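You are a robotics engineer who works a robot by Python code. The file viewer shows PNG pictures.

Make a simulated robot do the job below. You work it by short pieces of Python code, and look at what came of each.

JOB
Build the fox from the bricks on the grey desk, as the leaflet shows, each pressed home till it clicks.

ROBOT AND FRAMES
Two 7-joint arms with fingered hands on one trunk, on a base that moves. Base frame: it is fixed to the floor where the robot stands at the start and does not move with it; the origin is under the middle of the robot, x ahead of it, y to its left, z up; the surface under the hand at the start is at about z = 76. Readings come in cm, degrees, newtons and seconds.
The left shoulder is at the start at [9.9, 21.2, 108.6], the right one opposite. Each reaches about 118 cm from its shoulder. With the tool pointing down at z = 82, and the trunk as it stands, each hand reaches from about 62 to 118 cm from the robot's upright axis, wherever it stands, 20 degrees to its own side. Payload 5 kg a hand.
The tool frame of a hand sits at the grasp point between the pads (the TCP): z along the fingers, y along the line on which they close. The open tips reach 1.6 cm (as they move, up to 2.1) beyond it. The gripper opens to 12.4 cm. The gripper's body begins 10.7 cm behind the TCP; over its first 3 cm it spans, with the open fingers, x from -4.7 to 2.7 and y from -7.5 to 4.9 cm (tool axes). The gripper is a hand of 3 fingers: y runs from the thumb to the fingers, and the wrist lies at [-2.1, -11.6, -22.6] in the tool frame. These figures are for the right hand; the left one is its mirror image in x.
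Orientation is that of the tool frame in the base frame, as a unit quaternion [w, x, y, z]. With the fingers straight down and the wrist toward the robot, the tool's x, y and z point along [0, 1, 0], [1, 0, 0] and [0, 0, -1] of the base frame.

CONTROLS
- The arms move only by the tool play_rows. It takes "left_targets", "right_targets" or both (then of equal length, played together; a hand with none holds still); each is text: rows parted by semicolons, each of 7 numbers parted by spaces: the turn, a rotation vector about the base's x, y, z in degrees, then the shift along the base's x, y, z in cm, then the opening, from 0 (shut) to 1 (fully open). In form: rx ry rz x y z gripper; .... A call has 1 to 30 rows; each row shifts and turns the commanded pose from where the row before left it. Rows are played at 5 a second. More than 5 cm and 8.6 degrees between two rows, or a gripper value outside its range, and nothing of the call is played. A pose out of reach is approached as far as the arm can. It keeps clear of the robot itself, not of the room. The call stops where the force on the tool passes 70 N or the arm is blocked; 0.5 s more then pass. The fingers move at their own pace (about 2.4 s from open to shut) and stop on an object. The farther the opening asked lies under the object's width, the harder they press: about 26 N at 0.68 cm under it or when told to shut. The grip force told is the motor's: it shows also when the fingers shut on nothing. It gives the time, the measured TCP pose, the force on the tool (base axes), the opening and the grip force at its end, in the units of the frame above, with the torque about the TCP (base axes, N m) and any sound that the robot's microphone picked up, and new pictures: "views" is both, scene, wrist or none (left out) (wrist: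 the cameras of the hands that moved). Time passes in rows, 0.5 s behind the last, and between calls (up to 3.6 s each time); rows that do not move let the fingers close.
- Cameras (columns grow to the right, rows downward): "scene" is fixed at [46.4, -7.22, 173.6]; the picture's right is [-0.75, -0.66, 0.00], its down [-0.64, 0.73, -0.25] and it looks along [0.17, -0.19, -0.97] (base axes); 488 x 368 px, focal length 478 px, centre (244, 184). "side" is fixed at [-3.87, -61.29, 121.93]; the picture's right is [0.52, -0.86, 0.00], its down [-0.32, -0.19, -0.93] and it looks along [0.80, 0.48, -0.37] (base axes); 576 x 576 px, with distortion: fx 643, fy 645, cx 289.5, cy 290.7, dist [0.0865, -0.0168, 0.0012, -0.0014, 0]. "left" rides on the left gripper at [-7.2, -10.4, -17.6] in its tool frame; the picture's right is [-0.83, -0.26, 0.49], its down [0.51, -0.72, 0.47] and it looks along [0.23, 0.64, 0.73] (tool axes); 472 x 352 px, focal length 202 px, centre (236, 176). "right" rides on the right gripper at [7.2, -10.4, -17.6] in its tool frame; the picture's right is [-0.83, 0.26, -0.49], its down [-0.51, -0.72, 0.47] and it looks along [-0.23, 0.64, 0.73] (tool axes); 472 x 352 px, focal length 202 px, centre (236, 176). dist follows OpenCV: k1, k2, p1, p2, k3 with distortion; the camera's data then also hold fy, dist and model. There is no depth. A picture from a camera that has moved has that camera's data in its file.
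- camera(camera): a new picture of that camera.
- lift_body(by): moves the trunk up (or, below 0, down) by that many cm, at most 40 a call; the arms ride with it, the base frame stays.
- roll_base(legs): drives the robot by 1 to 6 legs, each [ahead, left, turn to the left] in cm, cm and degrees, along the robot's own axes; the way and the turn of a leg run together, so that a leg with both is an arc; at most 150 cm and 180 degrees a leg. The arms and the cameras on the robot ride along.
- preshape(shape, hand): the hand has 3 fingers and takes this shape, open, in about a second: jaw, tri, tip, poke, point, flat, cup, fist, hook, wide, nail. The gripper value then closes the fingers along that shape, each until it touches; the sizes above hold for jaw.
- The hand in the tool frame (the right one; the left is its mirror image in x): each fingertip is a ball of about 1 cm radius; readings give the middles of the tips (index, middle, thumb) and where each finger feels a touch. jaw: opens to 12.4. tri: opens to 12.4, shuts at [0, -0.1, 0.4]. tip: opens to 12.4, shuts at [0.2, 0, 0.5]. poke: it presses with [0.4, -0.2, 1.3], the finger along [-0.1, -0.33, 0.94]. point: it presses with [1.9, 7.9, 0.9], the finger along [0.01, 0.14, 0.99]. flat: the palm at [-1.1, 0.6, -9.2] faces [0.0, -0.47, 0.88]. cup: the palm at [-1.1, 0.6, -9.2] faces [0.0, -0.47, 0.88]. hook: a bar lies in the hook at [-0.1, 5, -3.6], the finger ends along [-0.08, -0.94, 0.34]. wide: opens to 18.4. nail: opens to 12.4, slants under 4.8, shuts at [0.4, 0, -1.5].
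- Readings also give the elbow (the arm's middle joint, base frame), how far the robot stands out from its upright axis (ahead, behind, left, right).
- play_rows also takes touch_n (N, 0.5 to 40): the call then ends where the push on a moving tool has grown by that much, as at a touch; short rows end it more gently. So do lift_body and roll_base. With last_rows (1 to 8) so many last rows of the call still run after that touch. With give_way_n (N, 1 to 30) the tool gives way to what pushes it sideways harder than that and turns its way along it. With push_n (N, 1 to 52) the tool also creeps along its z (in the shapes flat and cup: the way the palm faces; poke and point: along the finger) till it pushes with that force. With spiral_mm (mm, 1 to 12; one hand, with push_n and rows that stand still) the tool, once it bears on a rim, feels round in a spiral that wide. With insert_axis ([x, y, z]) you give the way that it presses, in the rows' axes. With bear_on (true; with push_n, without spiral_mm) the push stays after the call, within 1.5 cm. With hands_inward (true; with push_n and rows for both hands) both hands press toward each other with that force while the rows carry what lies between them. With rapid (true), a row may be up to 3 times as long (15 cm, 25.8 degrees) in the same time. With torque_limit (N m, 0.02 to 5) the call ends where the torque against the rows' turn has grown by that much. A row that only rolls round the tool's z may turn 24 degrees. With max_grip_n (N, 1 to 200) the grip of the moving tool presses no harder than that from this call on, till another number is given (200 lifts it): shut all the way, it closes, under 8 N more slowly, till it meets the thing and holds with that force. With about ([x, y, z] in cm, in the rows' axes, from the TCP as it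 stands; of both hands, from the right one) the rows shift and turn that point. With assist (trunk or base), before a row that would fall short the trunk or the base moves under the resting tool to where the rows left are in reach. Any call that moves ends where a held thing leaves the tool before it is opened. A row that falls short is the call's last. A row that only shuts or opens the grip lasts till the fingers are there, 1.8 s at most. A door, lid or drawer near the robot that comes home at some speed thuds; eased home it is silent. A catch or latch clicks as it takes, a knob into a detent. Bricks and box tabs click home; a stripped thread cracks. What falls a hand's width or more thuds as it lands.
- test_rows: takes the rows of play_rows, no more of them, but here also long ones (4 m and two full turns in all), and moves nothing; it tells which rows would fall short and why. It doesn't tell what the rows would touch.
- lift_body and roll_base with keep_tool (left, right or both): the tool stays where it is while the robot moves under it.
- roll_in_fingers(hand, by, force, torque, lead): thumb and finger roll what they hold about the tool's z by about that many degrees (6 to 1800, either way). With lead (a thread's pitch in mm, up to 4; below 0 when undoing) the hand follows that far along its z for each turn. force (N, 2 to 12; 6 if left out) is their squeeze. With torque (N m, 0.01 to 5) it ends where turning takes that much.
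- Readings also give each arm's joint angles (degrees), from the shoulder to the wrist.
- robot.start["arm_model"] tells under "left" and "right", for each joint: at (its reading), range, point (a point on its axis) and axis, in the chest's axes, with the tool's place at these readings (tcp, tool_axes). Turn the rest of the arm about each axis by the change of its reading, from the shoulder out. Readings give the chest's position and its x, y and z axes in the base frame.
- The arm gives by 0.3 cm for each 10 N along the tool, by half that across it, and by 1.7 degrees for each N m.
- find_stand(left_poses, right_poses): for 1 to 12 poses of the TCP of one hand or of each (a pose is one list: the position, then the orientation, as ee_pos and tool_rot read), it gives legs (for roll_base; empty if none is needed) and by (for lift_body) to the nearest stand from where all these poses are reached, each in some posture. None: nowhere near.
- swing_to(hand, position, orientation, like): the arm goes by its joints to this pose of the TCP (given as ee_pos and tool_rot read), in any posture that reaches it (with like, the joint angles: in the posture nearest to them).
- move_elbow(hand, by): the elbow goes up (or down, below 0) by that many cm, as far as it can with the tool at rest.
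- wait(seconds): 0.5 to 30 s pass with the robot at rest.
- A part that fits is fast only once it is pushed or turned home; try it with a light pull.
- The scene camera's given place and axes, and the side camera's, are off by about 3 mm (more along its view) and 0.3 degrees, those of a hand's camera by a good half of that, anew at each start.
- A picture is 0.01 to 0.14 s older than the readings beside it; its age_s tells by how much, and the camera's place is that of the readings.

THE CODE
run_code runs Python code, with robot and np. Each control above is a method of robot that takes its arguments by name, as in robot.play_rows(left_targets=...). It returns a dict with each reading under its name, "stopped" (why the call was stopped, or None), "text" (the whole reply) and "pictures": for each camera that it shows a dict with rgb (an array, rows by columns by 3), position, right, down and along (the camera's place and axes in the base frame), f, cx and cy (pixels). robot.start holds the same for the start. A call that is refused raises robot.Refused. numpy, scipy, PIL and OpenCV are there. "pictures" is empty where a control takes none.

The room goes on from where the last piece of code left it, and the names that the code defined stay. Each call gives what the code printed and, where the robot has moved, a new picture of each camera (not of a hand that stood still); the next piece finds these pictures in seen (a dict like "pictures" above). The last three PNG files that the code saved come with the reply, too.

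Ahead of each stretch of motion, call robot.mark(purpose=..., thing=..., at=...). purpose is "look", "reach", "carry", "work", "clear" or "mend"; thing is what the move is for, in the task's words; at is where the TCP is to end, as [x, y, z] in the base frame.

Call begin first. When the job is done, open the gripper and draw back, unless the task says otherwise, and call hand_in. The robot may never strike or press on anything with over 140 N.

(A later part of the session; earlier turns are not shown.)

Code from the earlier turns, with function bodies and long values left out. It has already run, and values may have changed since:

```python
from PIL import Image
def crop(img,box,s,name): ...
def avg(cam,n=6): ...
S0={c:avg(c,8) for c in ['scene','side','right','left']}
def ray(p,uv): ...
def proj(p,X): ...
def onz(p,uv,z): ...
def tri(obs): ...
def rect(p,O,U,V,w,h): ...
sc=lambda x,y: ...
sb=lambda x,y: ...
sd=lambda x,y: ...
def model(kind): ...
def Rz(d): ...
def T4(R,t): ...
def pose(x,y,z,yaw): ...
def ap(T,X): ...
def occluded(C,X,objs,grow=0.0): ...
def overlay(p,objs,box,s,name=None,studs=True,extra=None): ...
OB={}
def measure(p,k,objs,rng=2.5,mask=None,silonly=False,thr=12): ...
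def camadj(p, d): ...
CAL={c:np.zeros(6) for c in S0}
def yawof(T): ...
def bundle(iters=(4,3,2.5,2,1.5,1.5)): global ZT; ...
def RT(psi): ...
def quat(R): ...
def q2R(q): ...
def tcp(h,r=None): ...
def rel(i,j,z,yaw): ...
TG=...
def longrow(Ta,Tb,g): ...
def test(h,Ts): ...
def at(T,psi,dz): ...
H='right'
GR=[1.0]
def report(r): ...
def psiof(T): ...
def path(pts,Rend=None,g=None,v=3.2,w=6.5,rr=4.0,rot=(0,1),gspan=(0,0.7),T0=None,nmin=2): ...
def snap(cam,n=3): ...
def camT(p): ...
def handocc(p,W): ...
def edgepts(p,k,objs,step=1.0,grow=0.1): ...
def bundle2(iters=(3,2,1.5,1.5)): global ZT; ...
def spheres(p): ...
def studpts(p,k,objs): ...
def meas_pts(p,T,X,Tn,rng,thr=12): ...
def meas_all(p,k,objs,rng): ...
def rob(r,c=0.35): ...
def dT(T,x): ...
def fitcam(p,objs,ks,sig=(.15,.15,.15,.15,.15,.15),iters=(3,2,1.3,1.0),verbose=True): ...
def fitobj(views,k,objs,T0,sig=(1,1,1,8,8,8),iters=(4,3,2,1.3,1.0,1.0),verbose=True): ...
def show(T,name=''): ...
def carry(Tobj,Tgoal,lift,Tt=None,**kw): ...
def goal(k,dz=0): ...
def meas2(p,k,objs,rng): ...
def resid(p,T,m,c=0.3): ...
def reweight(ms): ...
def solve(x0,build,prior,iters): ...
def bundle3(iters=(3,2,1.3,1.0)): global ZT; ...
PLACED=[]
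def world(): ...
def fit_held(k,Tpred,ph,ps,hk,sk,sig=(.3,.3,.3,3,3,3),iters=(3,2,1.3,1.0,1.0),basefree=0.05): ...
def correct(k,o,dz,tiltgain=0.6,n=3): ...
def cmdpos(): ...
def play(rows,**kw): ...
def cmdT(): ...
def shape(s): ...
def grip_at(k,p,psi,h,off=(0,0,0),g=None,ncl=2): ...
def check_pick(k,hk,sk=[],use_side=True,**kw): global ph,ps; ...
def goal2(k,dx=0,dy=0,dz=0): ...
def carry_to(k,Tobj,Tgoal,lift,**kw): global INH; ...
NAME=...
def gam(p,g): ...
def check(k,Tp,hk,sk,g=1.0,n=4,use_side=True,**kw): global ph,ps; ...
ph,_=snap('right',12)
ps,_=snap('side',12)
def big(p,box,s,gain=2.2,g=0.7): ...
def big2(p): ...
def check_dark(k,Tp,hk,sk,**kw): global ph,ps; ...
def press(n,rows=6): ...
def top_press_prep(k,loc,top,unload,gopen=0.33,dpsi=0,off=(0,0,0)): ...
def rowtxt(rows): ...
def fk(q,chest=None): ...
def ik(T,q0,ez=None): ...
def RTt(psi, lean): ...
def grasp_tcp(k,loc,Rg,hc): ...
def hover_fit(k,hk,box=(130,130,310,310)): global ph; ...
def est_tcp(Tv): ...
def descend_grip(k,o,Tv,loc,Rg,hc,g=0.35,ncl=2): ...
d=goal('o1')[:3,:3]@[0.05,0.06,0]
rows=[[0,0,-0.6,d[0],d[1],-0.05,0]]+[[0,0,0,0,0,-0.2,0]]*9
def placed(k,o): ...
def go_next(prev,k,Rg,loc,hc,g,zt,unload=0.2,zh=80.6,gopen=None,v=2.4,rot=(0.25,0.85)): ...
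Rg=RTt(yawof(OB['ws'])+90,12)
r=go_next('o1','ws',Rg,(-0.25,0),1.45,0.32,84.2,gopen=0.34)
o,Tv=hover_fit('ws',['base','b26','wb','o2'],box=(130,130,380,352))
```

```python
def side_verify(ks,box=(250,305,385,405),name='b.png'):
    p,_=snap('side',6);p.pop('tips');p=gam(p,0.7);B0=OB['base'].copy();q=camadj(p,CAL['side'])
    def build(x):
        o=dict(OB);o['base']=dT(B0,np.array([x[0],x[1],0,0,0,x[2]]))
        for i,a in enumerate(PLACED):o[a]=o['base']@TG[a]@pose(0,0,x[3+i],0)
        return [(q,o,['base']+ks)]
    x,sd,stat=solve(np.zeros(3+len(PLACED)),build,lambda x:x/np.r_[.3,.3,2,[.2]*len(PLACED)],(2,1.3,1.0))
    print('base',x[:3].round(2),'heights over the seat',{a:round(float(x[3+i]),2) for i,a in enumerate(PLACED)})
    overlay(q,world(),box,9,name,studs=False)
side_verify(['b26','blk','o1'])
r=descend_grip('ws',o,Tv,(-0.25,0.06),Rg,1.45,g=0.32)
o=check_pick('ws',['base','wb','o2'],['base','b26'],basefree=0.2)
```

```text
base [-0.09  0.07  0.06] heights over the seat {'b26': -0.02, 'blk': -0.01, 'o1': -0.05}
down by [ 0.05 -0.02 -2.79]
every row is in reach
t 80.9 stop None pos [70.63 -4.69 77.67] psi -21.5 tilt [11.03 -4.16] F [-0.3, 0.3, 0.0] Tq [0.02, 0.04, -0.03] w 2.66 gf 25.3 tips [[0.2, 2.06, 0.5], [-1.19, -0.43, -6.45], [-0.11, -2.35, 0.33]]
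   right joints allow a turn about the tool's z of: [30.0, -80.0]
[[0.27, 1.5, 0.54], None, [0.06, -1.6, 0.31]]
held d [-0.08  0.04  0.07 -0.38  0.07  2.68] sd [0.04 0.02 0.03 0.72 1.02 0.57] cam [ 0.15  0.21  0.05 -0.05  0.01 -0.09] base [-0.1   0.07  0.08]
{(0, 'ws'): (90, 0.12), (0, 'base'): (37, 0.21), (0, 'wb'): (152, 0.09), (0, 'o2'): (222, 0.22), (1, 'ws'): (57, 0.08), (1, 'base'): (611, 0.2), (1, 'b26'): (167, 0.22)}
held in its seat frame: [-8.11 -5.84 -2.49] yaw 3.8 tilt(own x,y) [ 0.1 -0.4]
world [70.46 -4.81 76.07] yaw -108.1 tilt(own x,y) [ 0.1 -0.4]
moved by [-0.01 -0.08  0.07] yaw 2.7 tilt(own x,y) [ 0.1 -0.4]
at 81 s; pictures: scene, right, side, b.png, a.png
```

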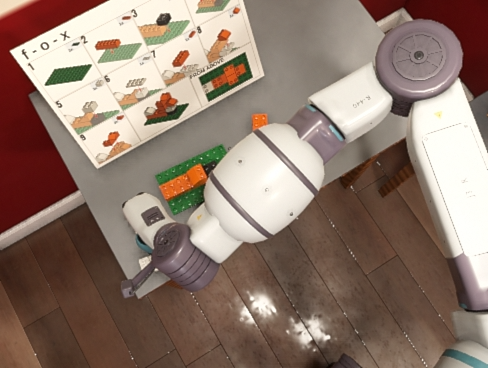

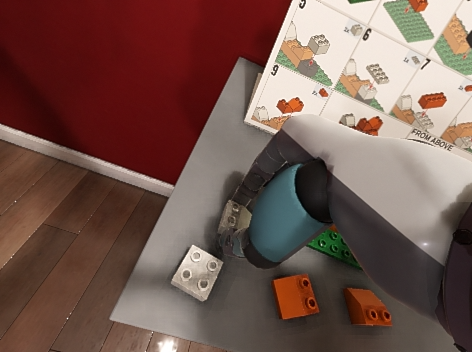

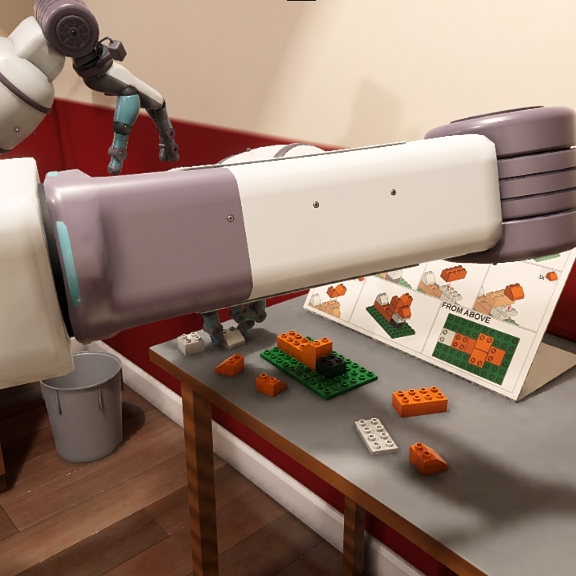

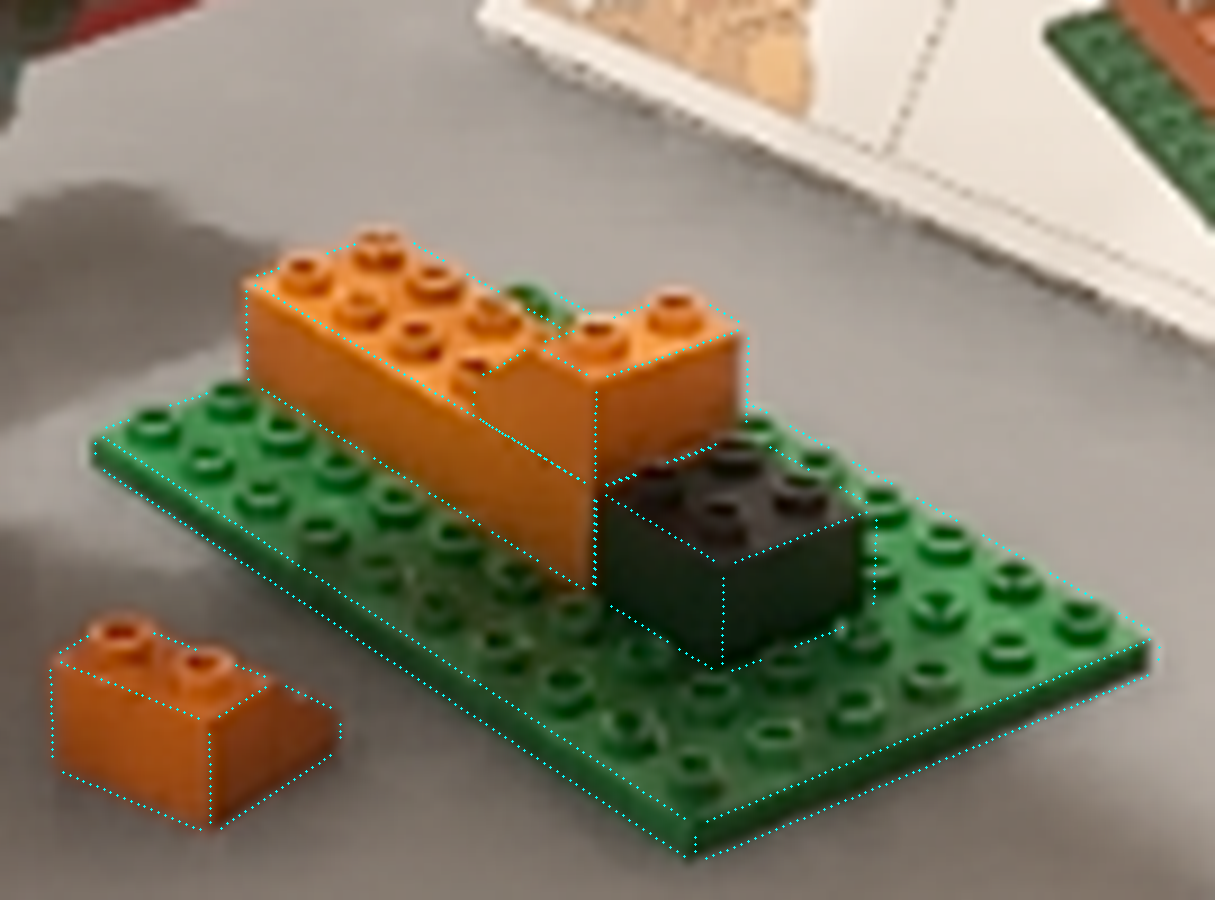

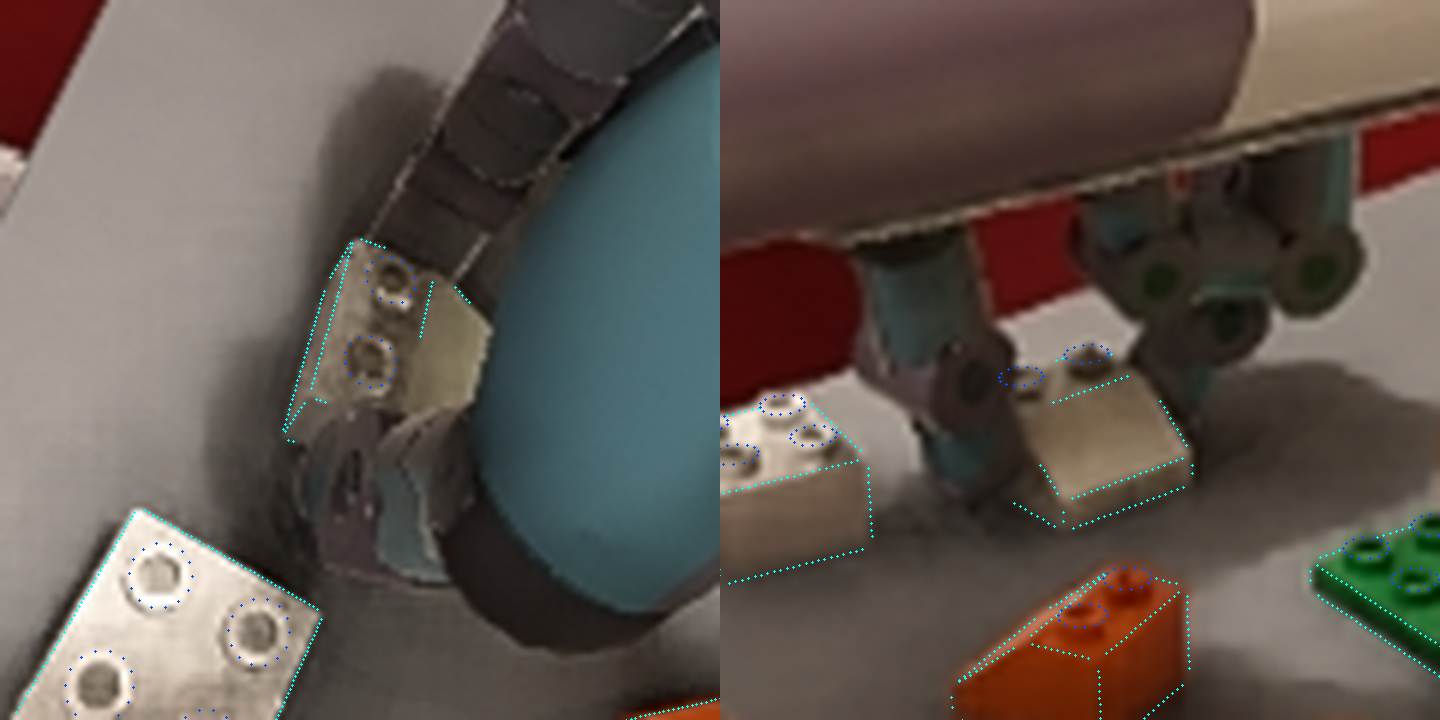

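```python
def fit_inhand(k,hk,sk,g=0.7,use_side=True,sig=(.08,.08,.08,1.2,1.2,1.5),basefree=0.2,iters=(3,2,1.3,1.0,1.0),n=4,log=False,sidemask=None):
    """held brick tied to the hand camera by INC; plate and camera free"""
    global ph,ps,INC
    ph,_=snap('right',n);ps,_=snap('side',n);ps['tcp']=ph['tcp']
    ph,ps=(big2(ph),big2(ps)) if log else (gam(ph,g),gam(ps,g))
    B0=OB['base'].copy();sig=np.array(sig);qs=camadj(ps,CAL['side'])
    def build(x):
        o=dict(OB);o['base']=dT(B0,np.array([x[12],x[13],0,0,0,x[14]]))
        for a in PLACED:o[a]=o['base']@TG[a]
        q=camadj(ph,CAL['right']+x[6:12]);o[k]=dT(camT(q)@INC,x[:6])
        return [(q,o,[k]+hk)]+([(qs,o,([k] if use_side else [])+sk)] if (use_side or sk) else [])
    prior=lambda x:np.r_[x[:6]/sig,x[6:12]/0.12,x[12:14]/basefree,x[14]/(basefree*8)]
    x,sd,stat=solve(np.zeros(15),build,prior,iters);B=build(x);o=B[0][1]
    print('in hand d',x[:6].round(2),'sd',sd[:6].round(2),'cam',x[6:12].round(2),'base',x[12:].round(2));print(stat)
    show(np.linalg.inv(o['base']@TG[k])@o[k],'held in its seat frame:')
    INC=np.linalg.inv(camT(B[0][0]))@o[k];uv=proj(qs,o[k][:3,3])[0].astype(int)
    Image.fromarray(np.hstack([overlay(B[0][0],o,(165,160,285,280),6),overlay(qs,o,(uv[0]-45,uv[1]-50,uv[0]+45,uv[1]+40),8)])).save('a.png')
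    OB['base']=o['base']
    return o
def check_pick(k,hk,sk=[],use_side=True,g=0.7,sig=(.3,.3,.05,1,1,4),**kw):
    global ph,ps,INC
    uv=proj(camadj(S0['side'],CAL['side']),OB[k][:3,3])[0].astype(int)
    ph,_=snap('right');ps,_=snap('side');ps['tcp']=ph['tcp'];ph,ps=gam(ph,g),gam(ps,g)
    o,B=fit_held(k,dT(OB[k],np.array([0,0,0.03,0,0,0])),ph,ps if use_side else None,hk,sk,sig=sig,**kw)
    show(np.linalg.inv(OB[k])@o[k],'moved by');INC=np.linalg.inv(camT(B[0][0]))@o[k]
    a=overlay(B[0][0],o,(170,160,290,280),6);b=overlay(camadj(ps,CAL['side']),o,(uv[0]-45,uv[1]-60,uv[0]+45,uv[1]+30),8)
    Image.fromarray(np.hstack([a,b])).save('a.png');OB['base']=o['base']
    return o
o=check_pick('ws',['base','wb','o2'],['base','b26'],basefree=0.2)
Tb=o['ws']
rows,G=carry(Tb,goal('ws',0.8),1.8,v=2.0);print(robot.test_rows(right_targets=rowtxt(rows))['text'].split('\n')[0])
r=carry_to('ws',Tb,goal('ws',0.8),1.8,v=2.0,rr=2.5)
o=fit_inhand('ws',['base','b26','wb','o2','o3'],[],use_side=False)
```

```text
held d [-0.09  0.02  0.04 -0.37  0.11  2.87] sd [0.03 0.02 0.02 0.6  0.74 0.57] cam [ 0.17  0.25  0.1  -0.03 -0.04 -0.12] base [-0.1   0.07  0.05]
{(0, 'ws'): (88, 0.14), (0, 'base'): (40, 0.16), (0, 'wb'): (222, 0.1), (0, 'o2'): (221, 0.19), (1, 'ws'): (54, 0.14), (1, 'base'): (618, 0.17), (1, 'b26'): (163, 0.24)}
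held in its seat frame: [-8.09 -5.86 -2.49] yaw 4.0 tilt(own x,y) [ 0.  -0.4]
world [70.44 -4.83 76.06] yaw -107.9 tilt(own x,y) [ 0.  -0.4]
moved by [ 0.01 -0.1   0.07] yaw 2.9 tilt(own x,y) [ 0.  -0.4]
every row is in reach
t 83.7 stop None pos [ 73.15 -14.42  81.19] psi -25.4 tilt [11.51 -5.09] F [-0.9, 0.1, 0.5] Tq [0.01, -0.03, 0.03] w 2.53 gf 26.0 tips [[0.2, 2.06, 0.5], [-1.19, -0.21, -7.07], [0.02, -2.4, 0.35]]
   right joints allow a turn about the tool's z of: [80.0, -70.0]
in hand d [ 0.    0.03 -0.01  0.62  0.11 -0.8 ] sd [0.04 0.03 0.07 0.64 0.96 0.51] cam [-0.03  0.12 -0.    0.02  0.15 -0.09] base [-0.01 -0.02 -0.06]
{(0, 'ws'): (87, 0.13), (0, 'base'): (567, 0.25), (0, 'b26'): (63, 0.19), (0, 'wb'): (207, 0.12), (0, 'o2'): (169, 0.24), (0, 'o3'): (133, 0.13)}
held in its seat frame: [-0.09  0.07  0.89] yaw -0.8 tilt(own x,y) [-0.3  0.7]
at 84 s; pictures: scene, right, side, a.png
```

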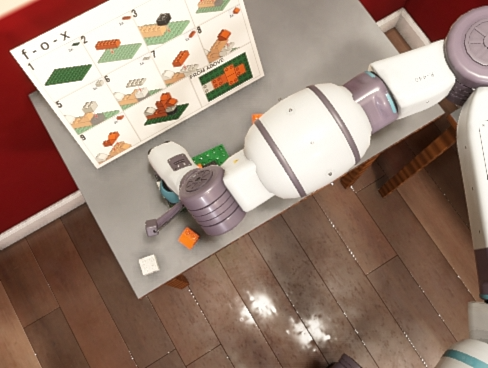

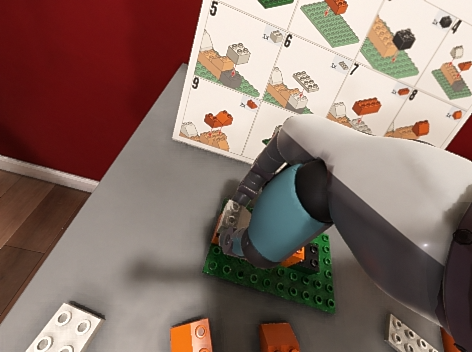

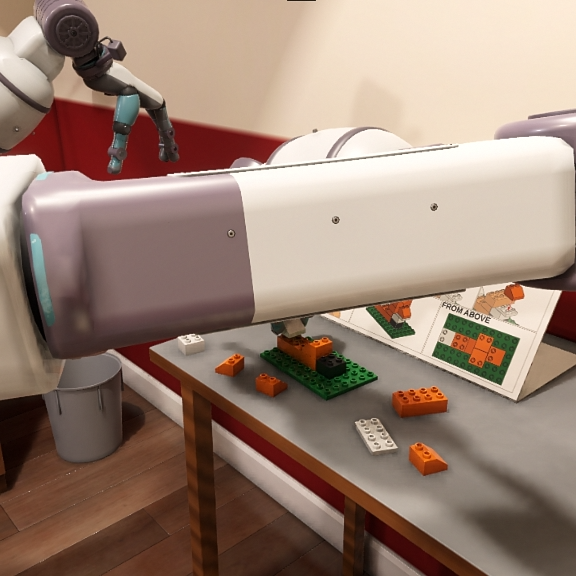

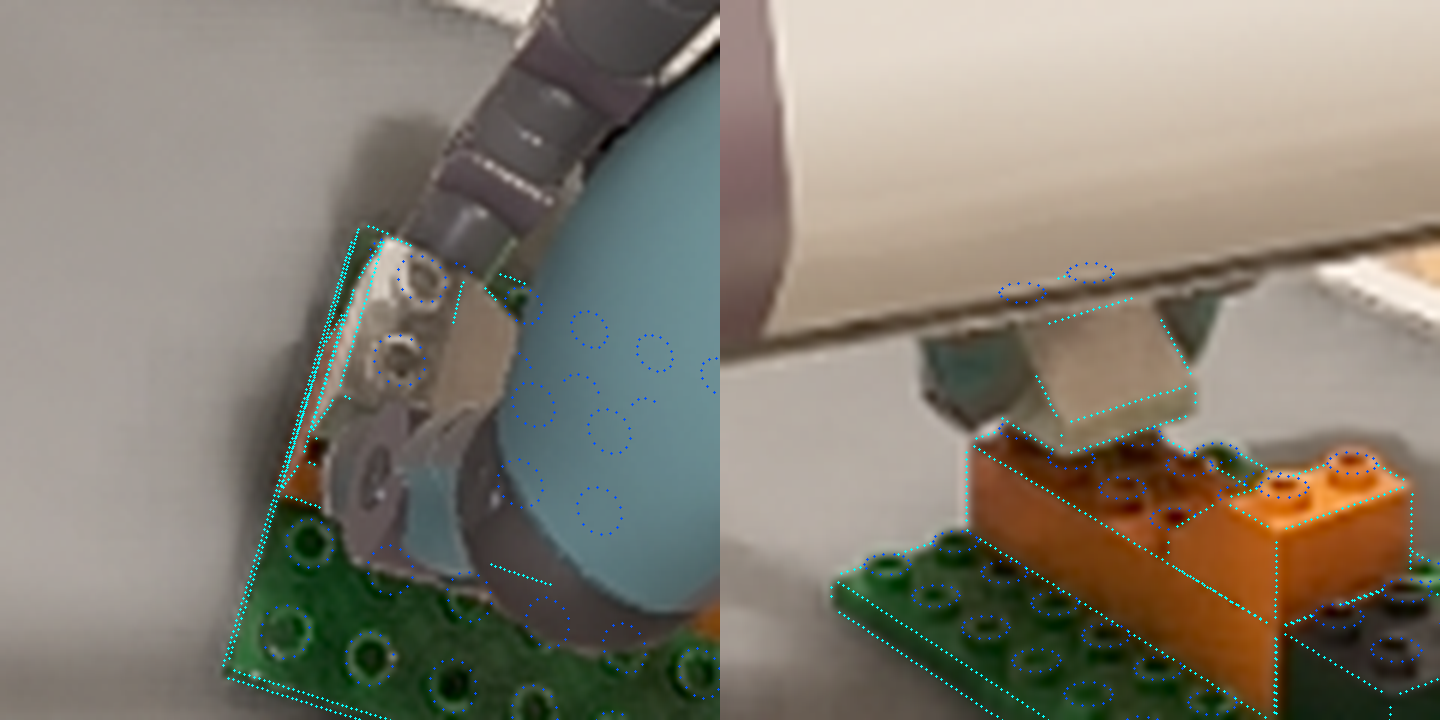

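```python
o=fit_inhand('ws',['base','b26','wb','o2','o3'],['base','b26','o1'],use_side=True)
rows=correct('ws',o,0.45,tiltgain=0.3)
robot.mark(purpose='work',thing=NAME['ws'],at=[float(v) for v in goal('ws')[:3,3]+[0,0,1.7]])
r=play(rows)
o=fit_inhand('ws',['base','b26','wb','o2','o3'],['base','b26','o1'],use_side=True)
```

```text
in hand d [ 0.03 -0.01 -0.04  0.15  0.02  0.02] sd [0.03 0.02 0.03 0.6  0.81 0.45] cam [-0.03  0.12  0.    0.01  0.15 -0.1 ] base [0.01 0.   0.05]
{(0, 'ws'): (85, 0.12), (0, 'base'): (567, 0.24), (0, 'b26'): (63, 0.17), (0, 'wb'): (212, 0.12), (0, 'o2'): (172, 0.2), (0, 'o3'): (133, 0.14), (1, 'ws'): (57, 0.13), (1, 'base'): (601, 0.18), (1, 'b26'): (118, 0.25), (1, 'o1'): (88, 0.36)}
held in its seat frame: [-0.08  0.1   0.84] yaw -0.8 tilt(own x,y) [-0.4  0.8]
correction [-0.26 -0.02  0.84] [-0.12 -0.02 -0.39]
t 84.5 stop None pos [ 73.08 -14.59  80.7 ] psi -24.7 tilt [11.38 -4.99] F [-0.4, 0.4, -0.2] Tq [-0.01, 0.0, 0.02] w 2.52 gf 25.9 tips [[0.2, 2.06, 0.5], [-1.19, -0.21, -7.07], [0.02, -2.4, 0.35]]
   right joints allow a turn about the tool's z of: [80.0, -60.0]
in hand d [-0.01  0.   -0.01 -0.16 -0.31 -0.26] sd [0.03 0.02 0.03 0.61 0.81 0.45] cam [-0.11  0.22  0.08  0.03  0.19 -0.2 ] base [ 0.   -0.    0.01]
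{(0, 'ws'): (88, 0.13), (0, 'base'): (568, 0.24), (0, 'b26'): (61, 0.25), (0, 'wb'): (210, 0.12), (0, 'o2'): (179, 0.25), (0, 'o3'): (136, 0.13), (1, 'ws'): (59, 0.14), (1, 'base'): (600, 0.19), (1, 'b26'): (114, 0.21), (1, 'o1'): (87, 0.35)}
held in its seat frame: [-0.01 -0.02  0.46] yaw -0.4 tilt(own x,y) [0.  0.5]
at 85 s; pictures: scene, right, side, a.png
```

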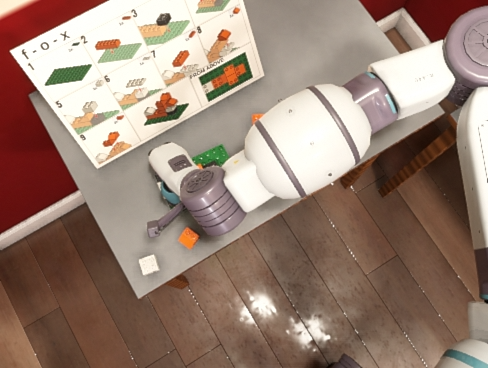

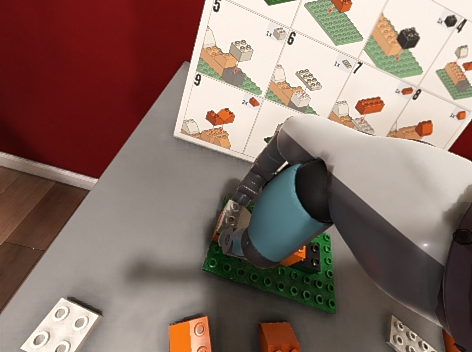

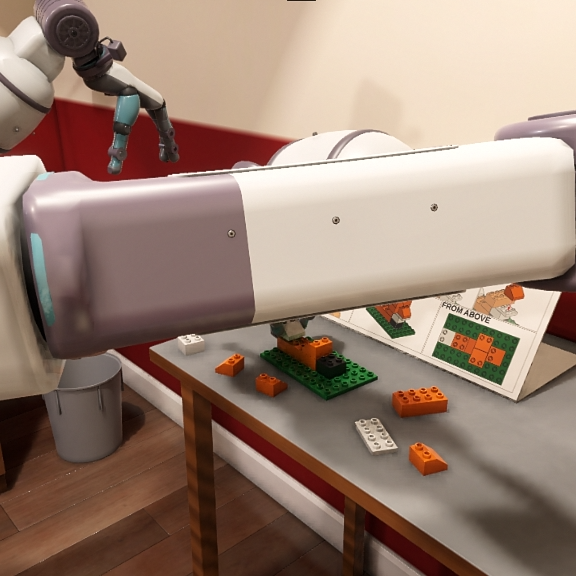

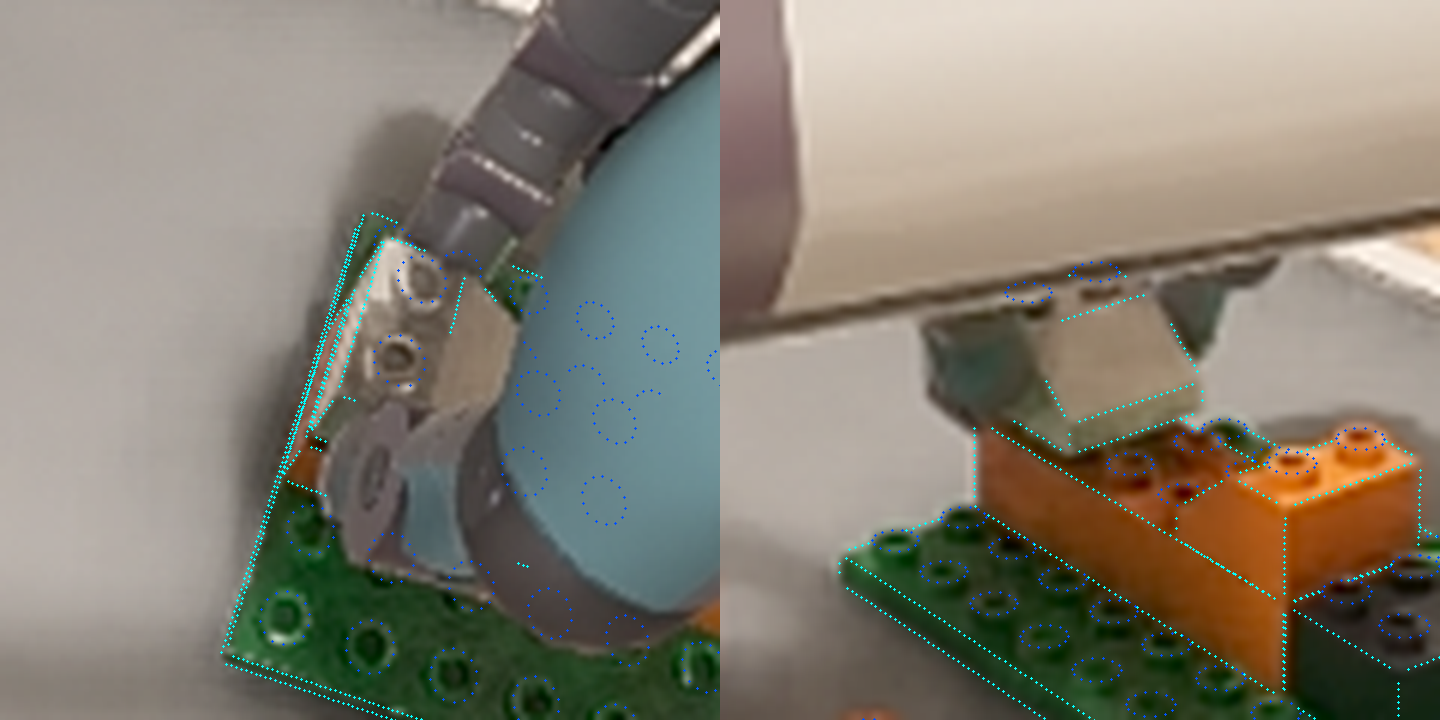

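```python
def press_grip(n=26,nrows=10,first=None):
    rows=([first] if first else [])+[[0,0,0,0,0,-0.2,GR[0]]]*nrows
    r=play(rows,touch_n=n);print(r.get('right_touch'),'cmd',cmdpos().round(2));return r
r=press_grip()
o=fit_inhand('ws',['base','b26','wb','o2','o3'],['base','b26','o1'],use_side=True,sig=(.15,.15,.2,2,2,2))
```

```text
t 87.3 stop stopped in row 10 (right hand): the force on the tool changed by as much as was asked; the commanded pose now lies on the row's line, as far along as the tool got pos [ 73.19 -14.6   80.21] psi -24.5 tilt [11.09 -5.56] F [0.1, 0.0, 6.3] Tq [0.02, 0.05, -0.01] w 2.64 gf 25.8 tips [[0.2, 2.06, 0.5], [-1.19, -0.21, -7.07], [0.02, -2.4, 0.35]]
   right joints allow a turn about the tool's z of: [80.0, -60.0]
   heard: click
   stopped in row 10 (right hand): the force on the tool changed by as much as was asked; the commanded pose now lies on the row's line, as far along as the tool got
[[0.23, 1.51, 0.45], None, [-0.02, -1.52, 0.28]] cmd [ 73.   -14.59  79.95]
in hand d [ 0.03 -0.04  0.04 -0.45  0.54  0.43] sd [0.03 0.02 0.03 0.72 1.06 0.48] cam [-0.07  0.13  0.11  0.02  0.19 -0.04] base [ 0.15  0.01 -0.42]
{(0, 'ws'): (90, 0.15), (0, 'base'): (542, 0.21), (0, 'b26'): (65, 0.19), (0, 'wb'): (232, 0.12), (0, 'o2'): (174, 0.25), (0, 'o3'): (148, 0.15), (1, 'ws'): (45, 0.14), (1, 'base'): (590, 0.19), (1, 'b26'): (77, 0.37), (1, 'o1'): (88, 0.25)}
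held in its seat frame: [ 0.01  0.01 -0.01] yaw 0.7 tilt(own x,y) [0.3 0. ]
at 87 s; pictures: scene, right, side, a.png
```

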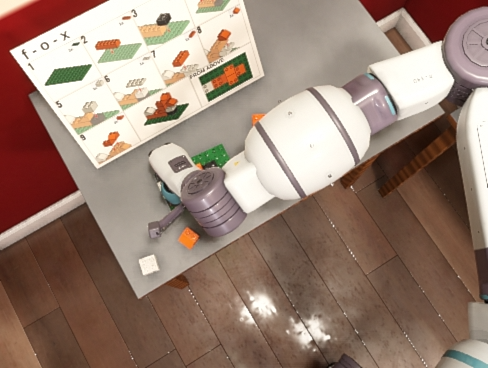

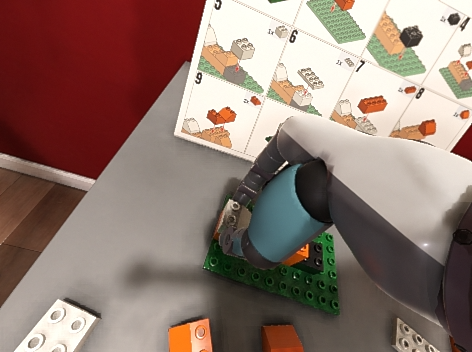

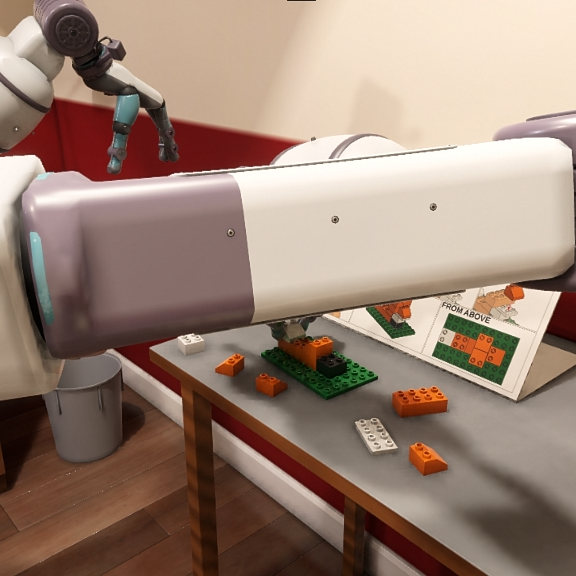

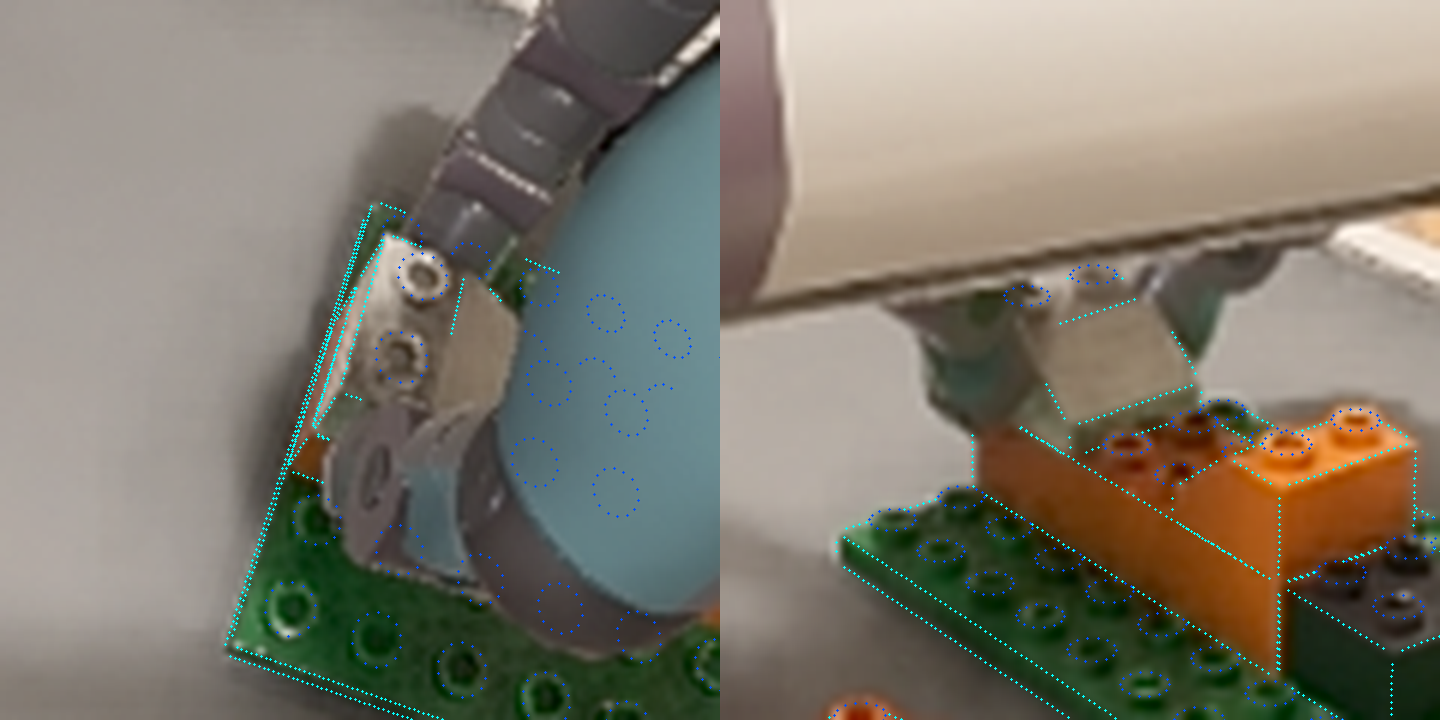

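```python
placed('ws',o)
Rg=RTt(yawof(OB['wb'])+90,13)
r=go_next('ws','wb',Rg,(0,0),1.45,0.37,83.8,gopen=0.34)
o,Tv=hover_fit('wb',['base','o2','o3'],box=(130,130,380,352))
side_verify(['b26','blk','o1','ws'])
```

```text
every row is in reach 14
t 89.0 stop None pos [ 73.   -14.66  80.22] psi -24.5 tilt [11.17 -4.83] F [0.5, -0.7, -0.2] Tq [-0.04, 0.02, -0.02] w 4.15 gf 0.1 tips [[0.12, 3.12, 0.48], [-1.32, -0.48, -5.79], [0.02, -3.2, 0.37]]
   right joints allow a turn about the tool's z of: [80.0, -60.0]
t 92.0 stop None pos [65.47 -0.94 80.6 ] psi -28.7 tilt [11.37 -5.67] F [0.6, -0.6, -0.3] Tq [0.01, -0.01, 0.02] w 4.3 gf 0.1 tips [[0.14, 3.19, 0.44], [-1.28, -0.4, -5.74], [0.05, -3.26, 0.47]]
   right joints allow a turn about the tool's z of: [0.0, -100.0]
[-47.1, 146.3, 74.3, 128.1, 50.2, -89.7, 131.4] [51.42, -44.92, 112.35]
camera-derived tcp [65.27 -0.9  80.66]
[ 0.05  0.08 -0.31  0.09  0.08  0.05 -0.02  0.02  0.   -0.01 -0.03 -0.03] {(0, 'wb'): (116, 0.14), (0, 'base'): (5, 0.44)}
vision tcp [65.2  -1.01 80.61]
base [-0.11 -0.02  0.09] heights over the seat {'b26': -0.04, 'blk': -0.01, 'o1': -0.05, 'ws': -0.03}
at 92 s; pictures: scene, right, side, a.png, b.png
```

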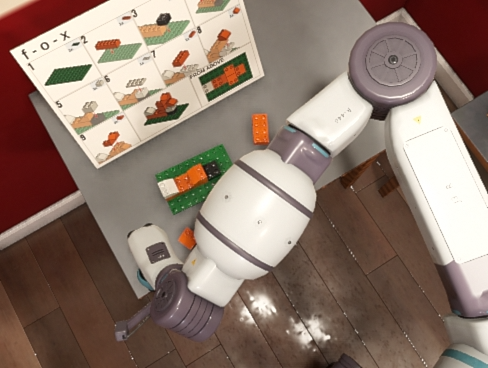

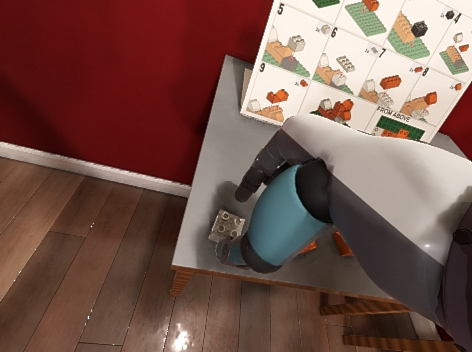

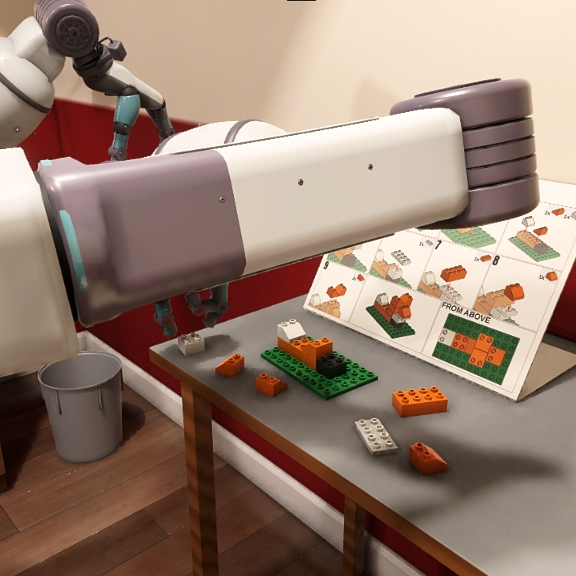

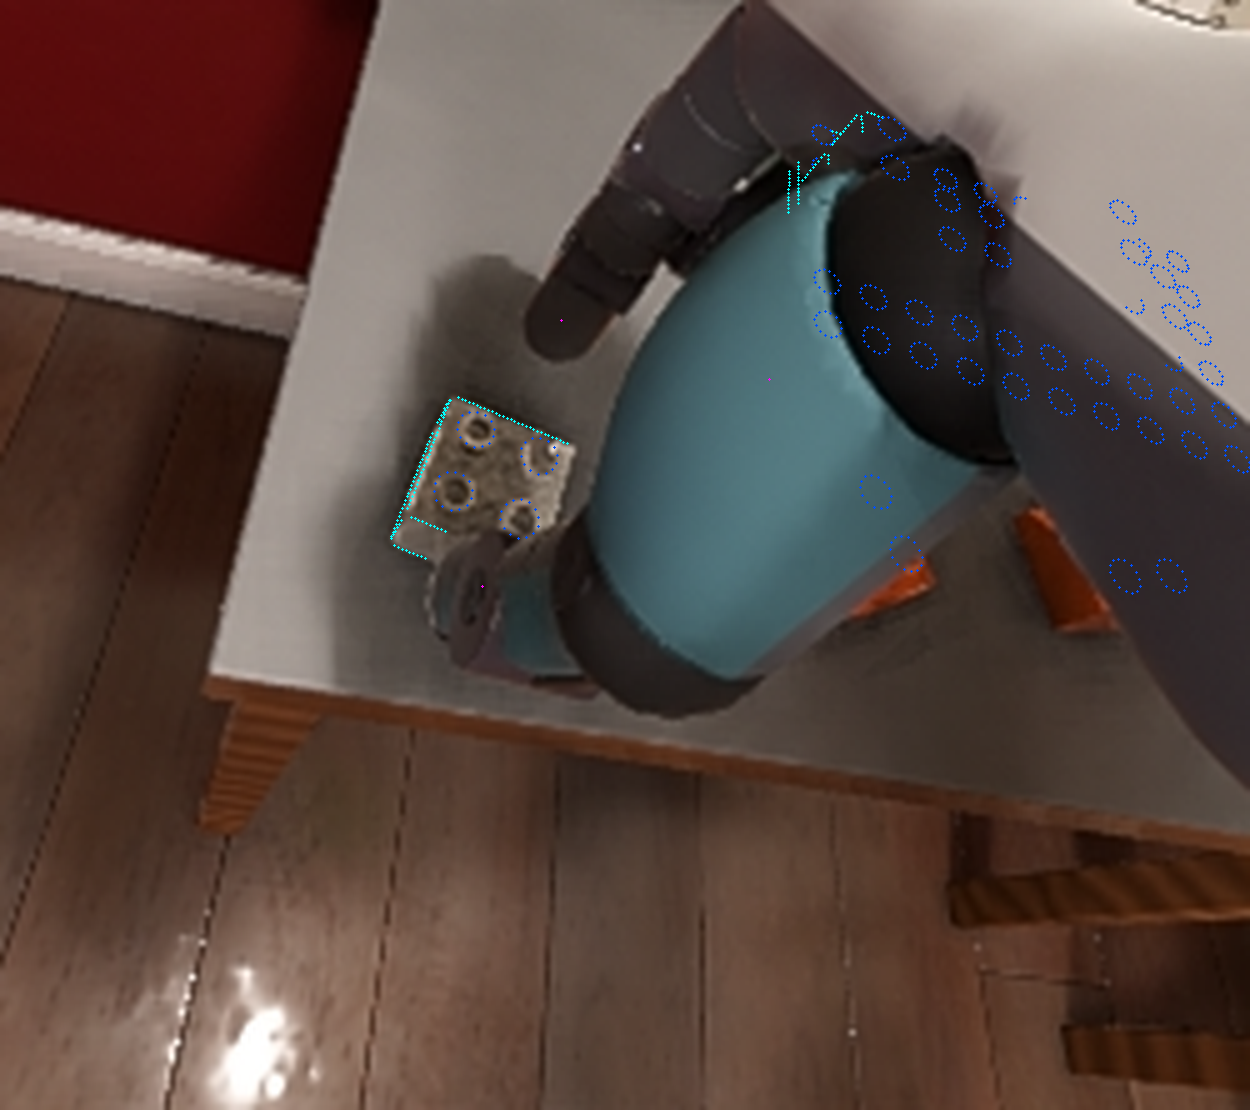

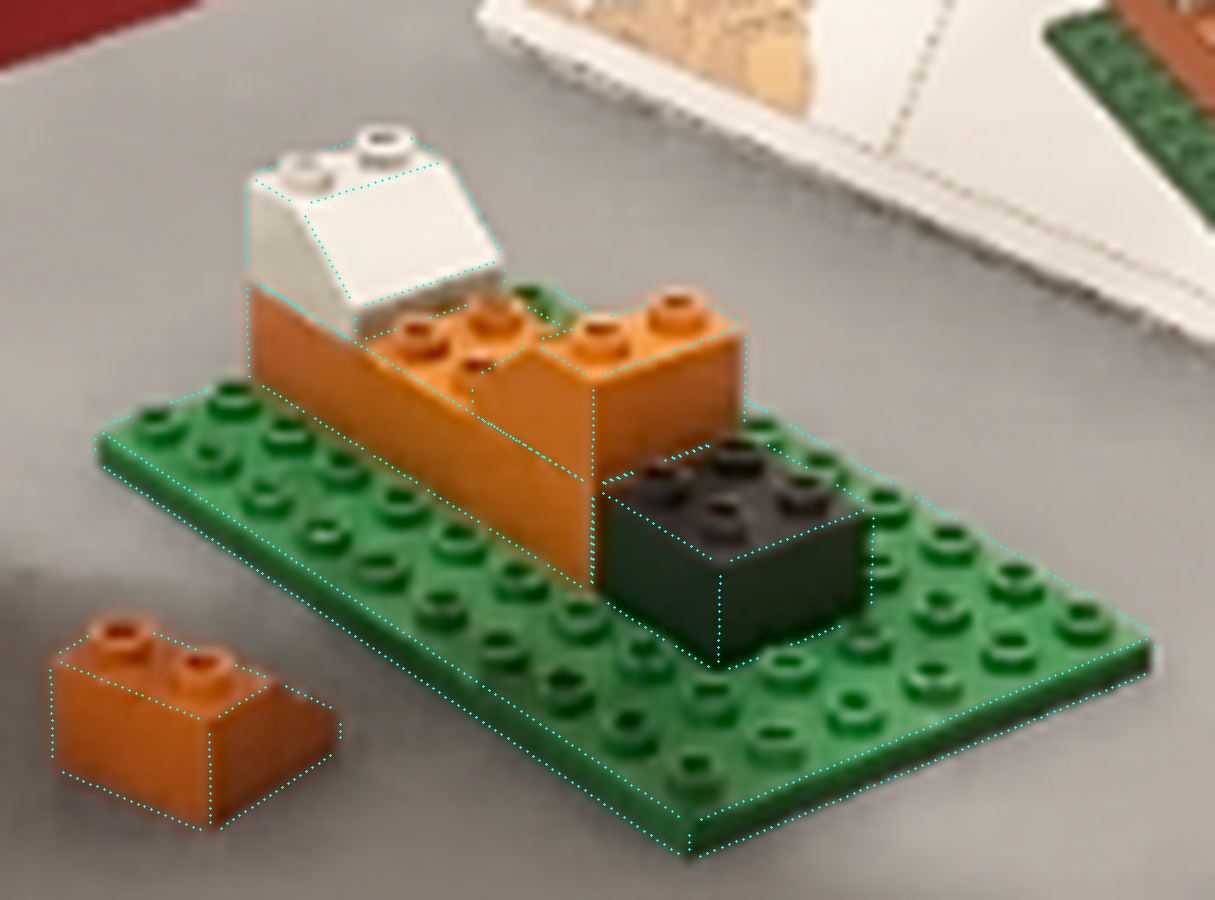

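```python
r=descend_grip('wb',o,Tv,(0,0),Rg,1.45,g=0.35)
o=check_pick('wb',[],['base','b26','ws'],basefree=0.2)
```

```text
down by [ 0.2   0.09 -2.83]
every row is in reach
t 94.3 stop None pos [65.69 -0.78 77.73] psi -28.7 tilt [11.37 -5.67] F [-0.5, -0.3, 1.0] Tq [0.03, -0.01, 0.0] w 2.56 gf 26.5 tips [[0.18, 2.19, 0.44], [-1.32, -0.43, -6.45], [-0.13, -2.4, 0.23]]
   right joints allow a turn about the tool's z of: [0.0, -100.0]
[[0.17, 1.49, 0.45], None, [0.01, -1.61, 0.22]]
held d [0.18 0.09 0.01 0.31 0.22 2.78] sd [0.07 0.06 0.04 0.56 0.66 0.53] cam [-0.02  0.08 -0.01 -0.03  0.   -0.01] base [-0.12 -0.02  0.12]
{(0, 'wb'): (109, 0.16), (1, 'wb'): (60, 0.13), (1, 'base'): (619, 0.15), (1, 'b26'): (108, 0.26), (1, 'ws'): (80, 0.19)}
held in its seat frame: [-19.83 -11.9   -2.52] yaw -4.2 tilt(own x,y) [-0.3  0.2]
world [65.77 -0.59 76.03] yaw -116.5 tilt(own x,y) [-0.3  0.2]
moved by [-0.17  0.12  0.04] yaw 2.8 tilt(own x,y) [-0.3  0.2]
at 94 s; pictures: scene, right, side, a.png
```

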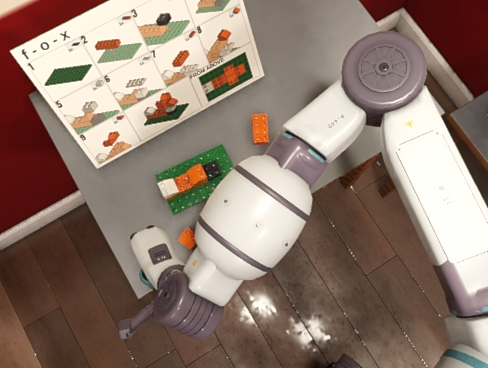

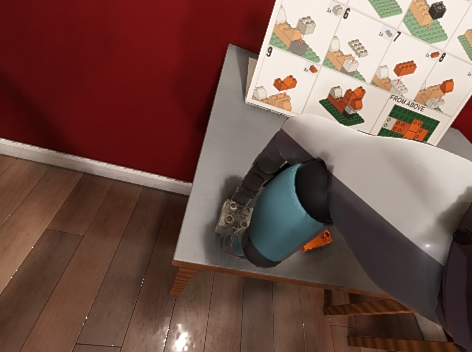

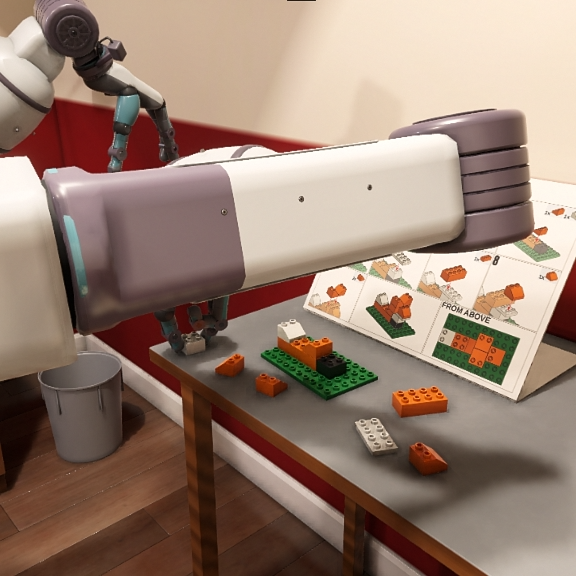

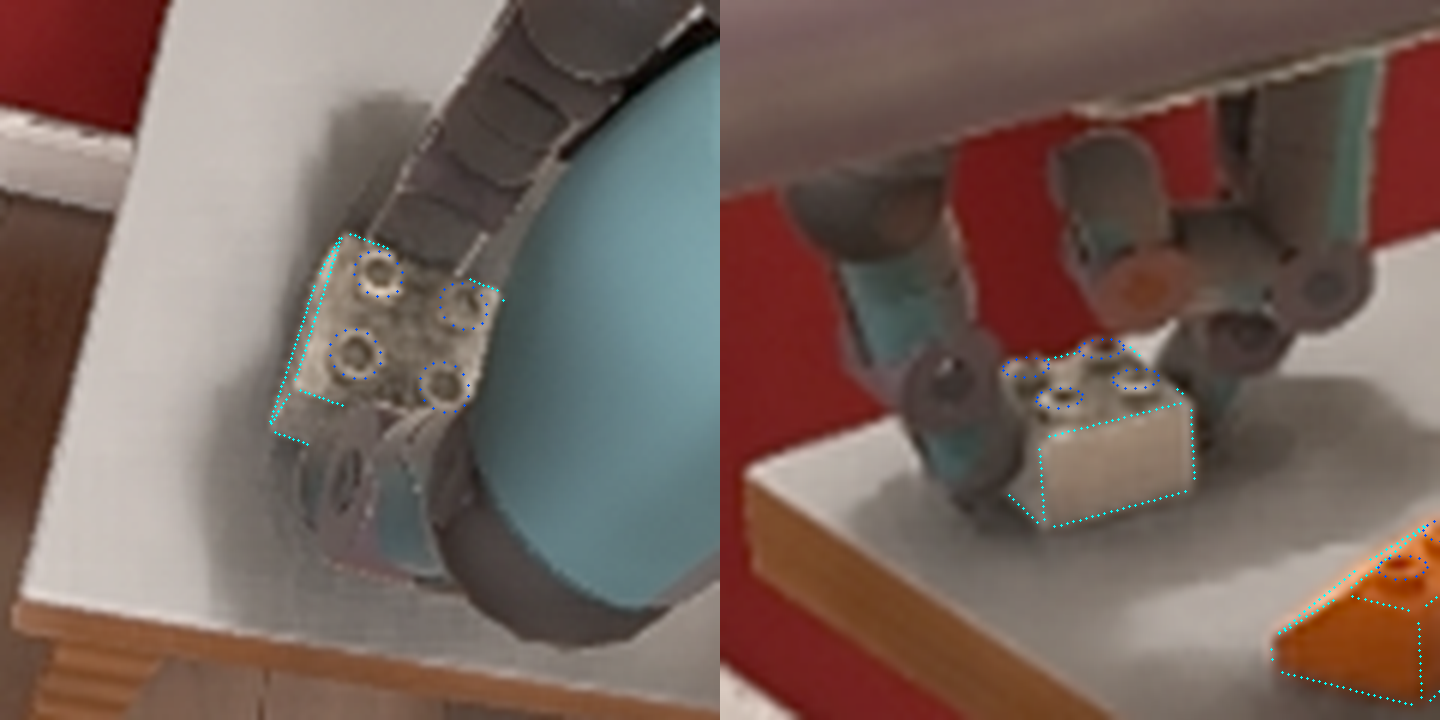

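```python
def carry_via(k,Tobj,Tgoal,zt,via=None,v=2.4,rr=3.0,rot=(0.15,0.8),w=6.5):
    Tt=tcp(H);G=Tgoal@np.linalg.inv(Tobj)@Tt;a=Tt[:3,3];b=G[:3,3]
    e=b+(0 if via is None else OB['base'][:3,:3]@[via[0],via[1],0])
    rows=path([[a[0],a[1],zt],[e[0],e[1],zt],b],G[:3,:3],T0=Tt,rot=rot,v=v,rr=rr,w=w)+[[0,0,0,0,0,0,GR[0]]]
    t=robot.test_rows(right_targets=rowtxt(rows))['text'].split('\n')[0];print(t,len(rows))
    assert t.startswith('every')
    robot.mark(purpose='carry',thing=NAME[k],at=[float(x) for x in b]);r=play(rows);print(r['right_joint angles'],r['right_elbow']);return r
r=carry_via('wb',o['wb'],goal2('wb',0.5,0,0.8),83.6,via=(0.6,-2.0))
o=fit_inhand('wb',['base','b26','ws','o1','o2','o3'],[],use_side=False)
```

```text
every row is in reach 20
t 98.5 stop None pos [ 69.   -24.08  81.11] psi -24.8 tilt [11.47 -5.35] F [0.9, -0.1, -0.1] Tq [-0.04, 0.0, 0.01] w 2.48 gf 26.2 tips [[0.18, 2.19, 0.44], [-1.34, -0.29, -7.09], [0.19, -2.36, 0.29]]
   right joints allow a turn about the tool's z of: [80.0, -60.0]
[-45.9, 115.2, 71.9, 129.0, 46.5, -70.9, 103.6] [33.05, -62.96, 111.18]
in hand d [ 0.06  0.12 -0.   -0.    0.45 -2.64] sd [0.04 0.03 0.07 0.63 0.76 0.53] cam [ 0.15  0.05 -0.08  0.08 -0.02 -0.08] base [ 0.04 -0.02 -0.04]
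{(0, 'wb'): (96, 0.22), (0, 'base'): (611, 0.14), (0, 'b26'): (235, 0.13), (0, 'ws'): (177, 0.12), (0, 'o1'): (141, 0.22), (0, 'o2'): (296, 0.21), (0, 'o3'): (194, 0.16)}
held in its seat frame: [ 0.37 -0.1   0.81] yaw -3.0 tilt(own x,y) [-0.2 -0.2]
at 99 s; pictures: scene, right, side, a.png
```

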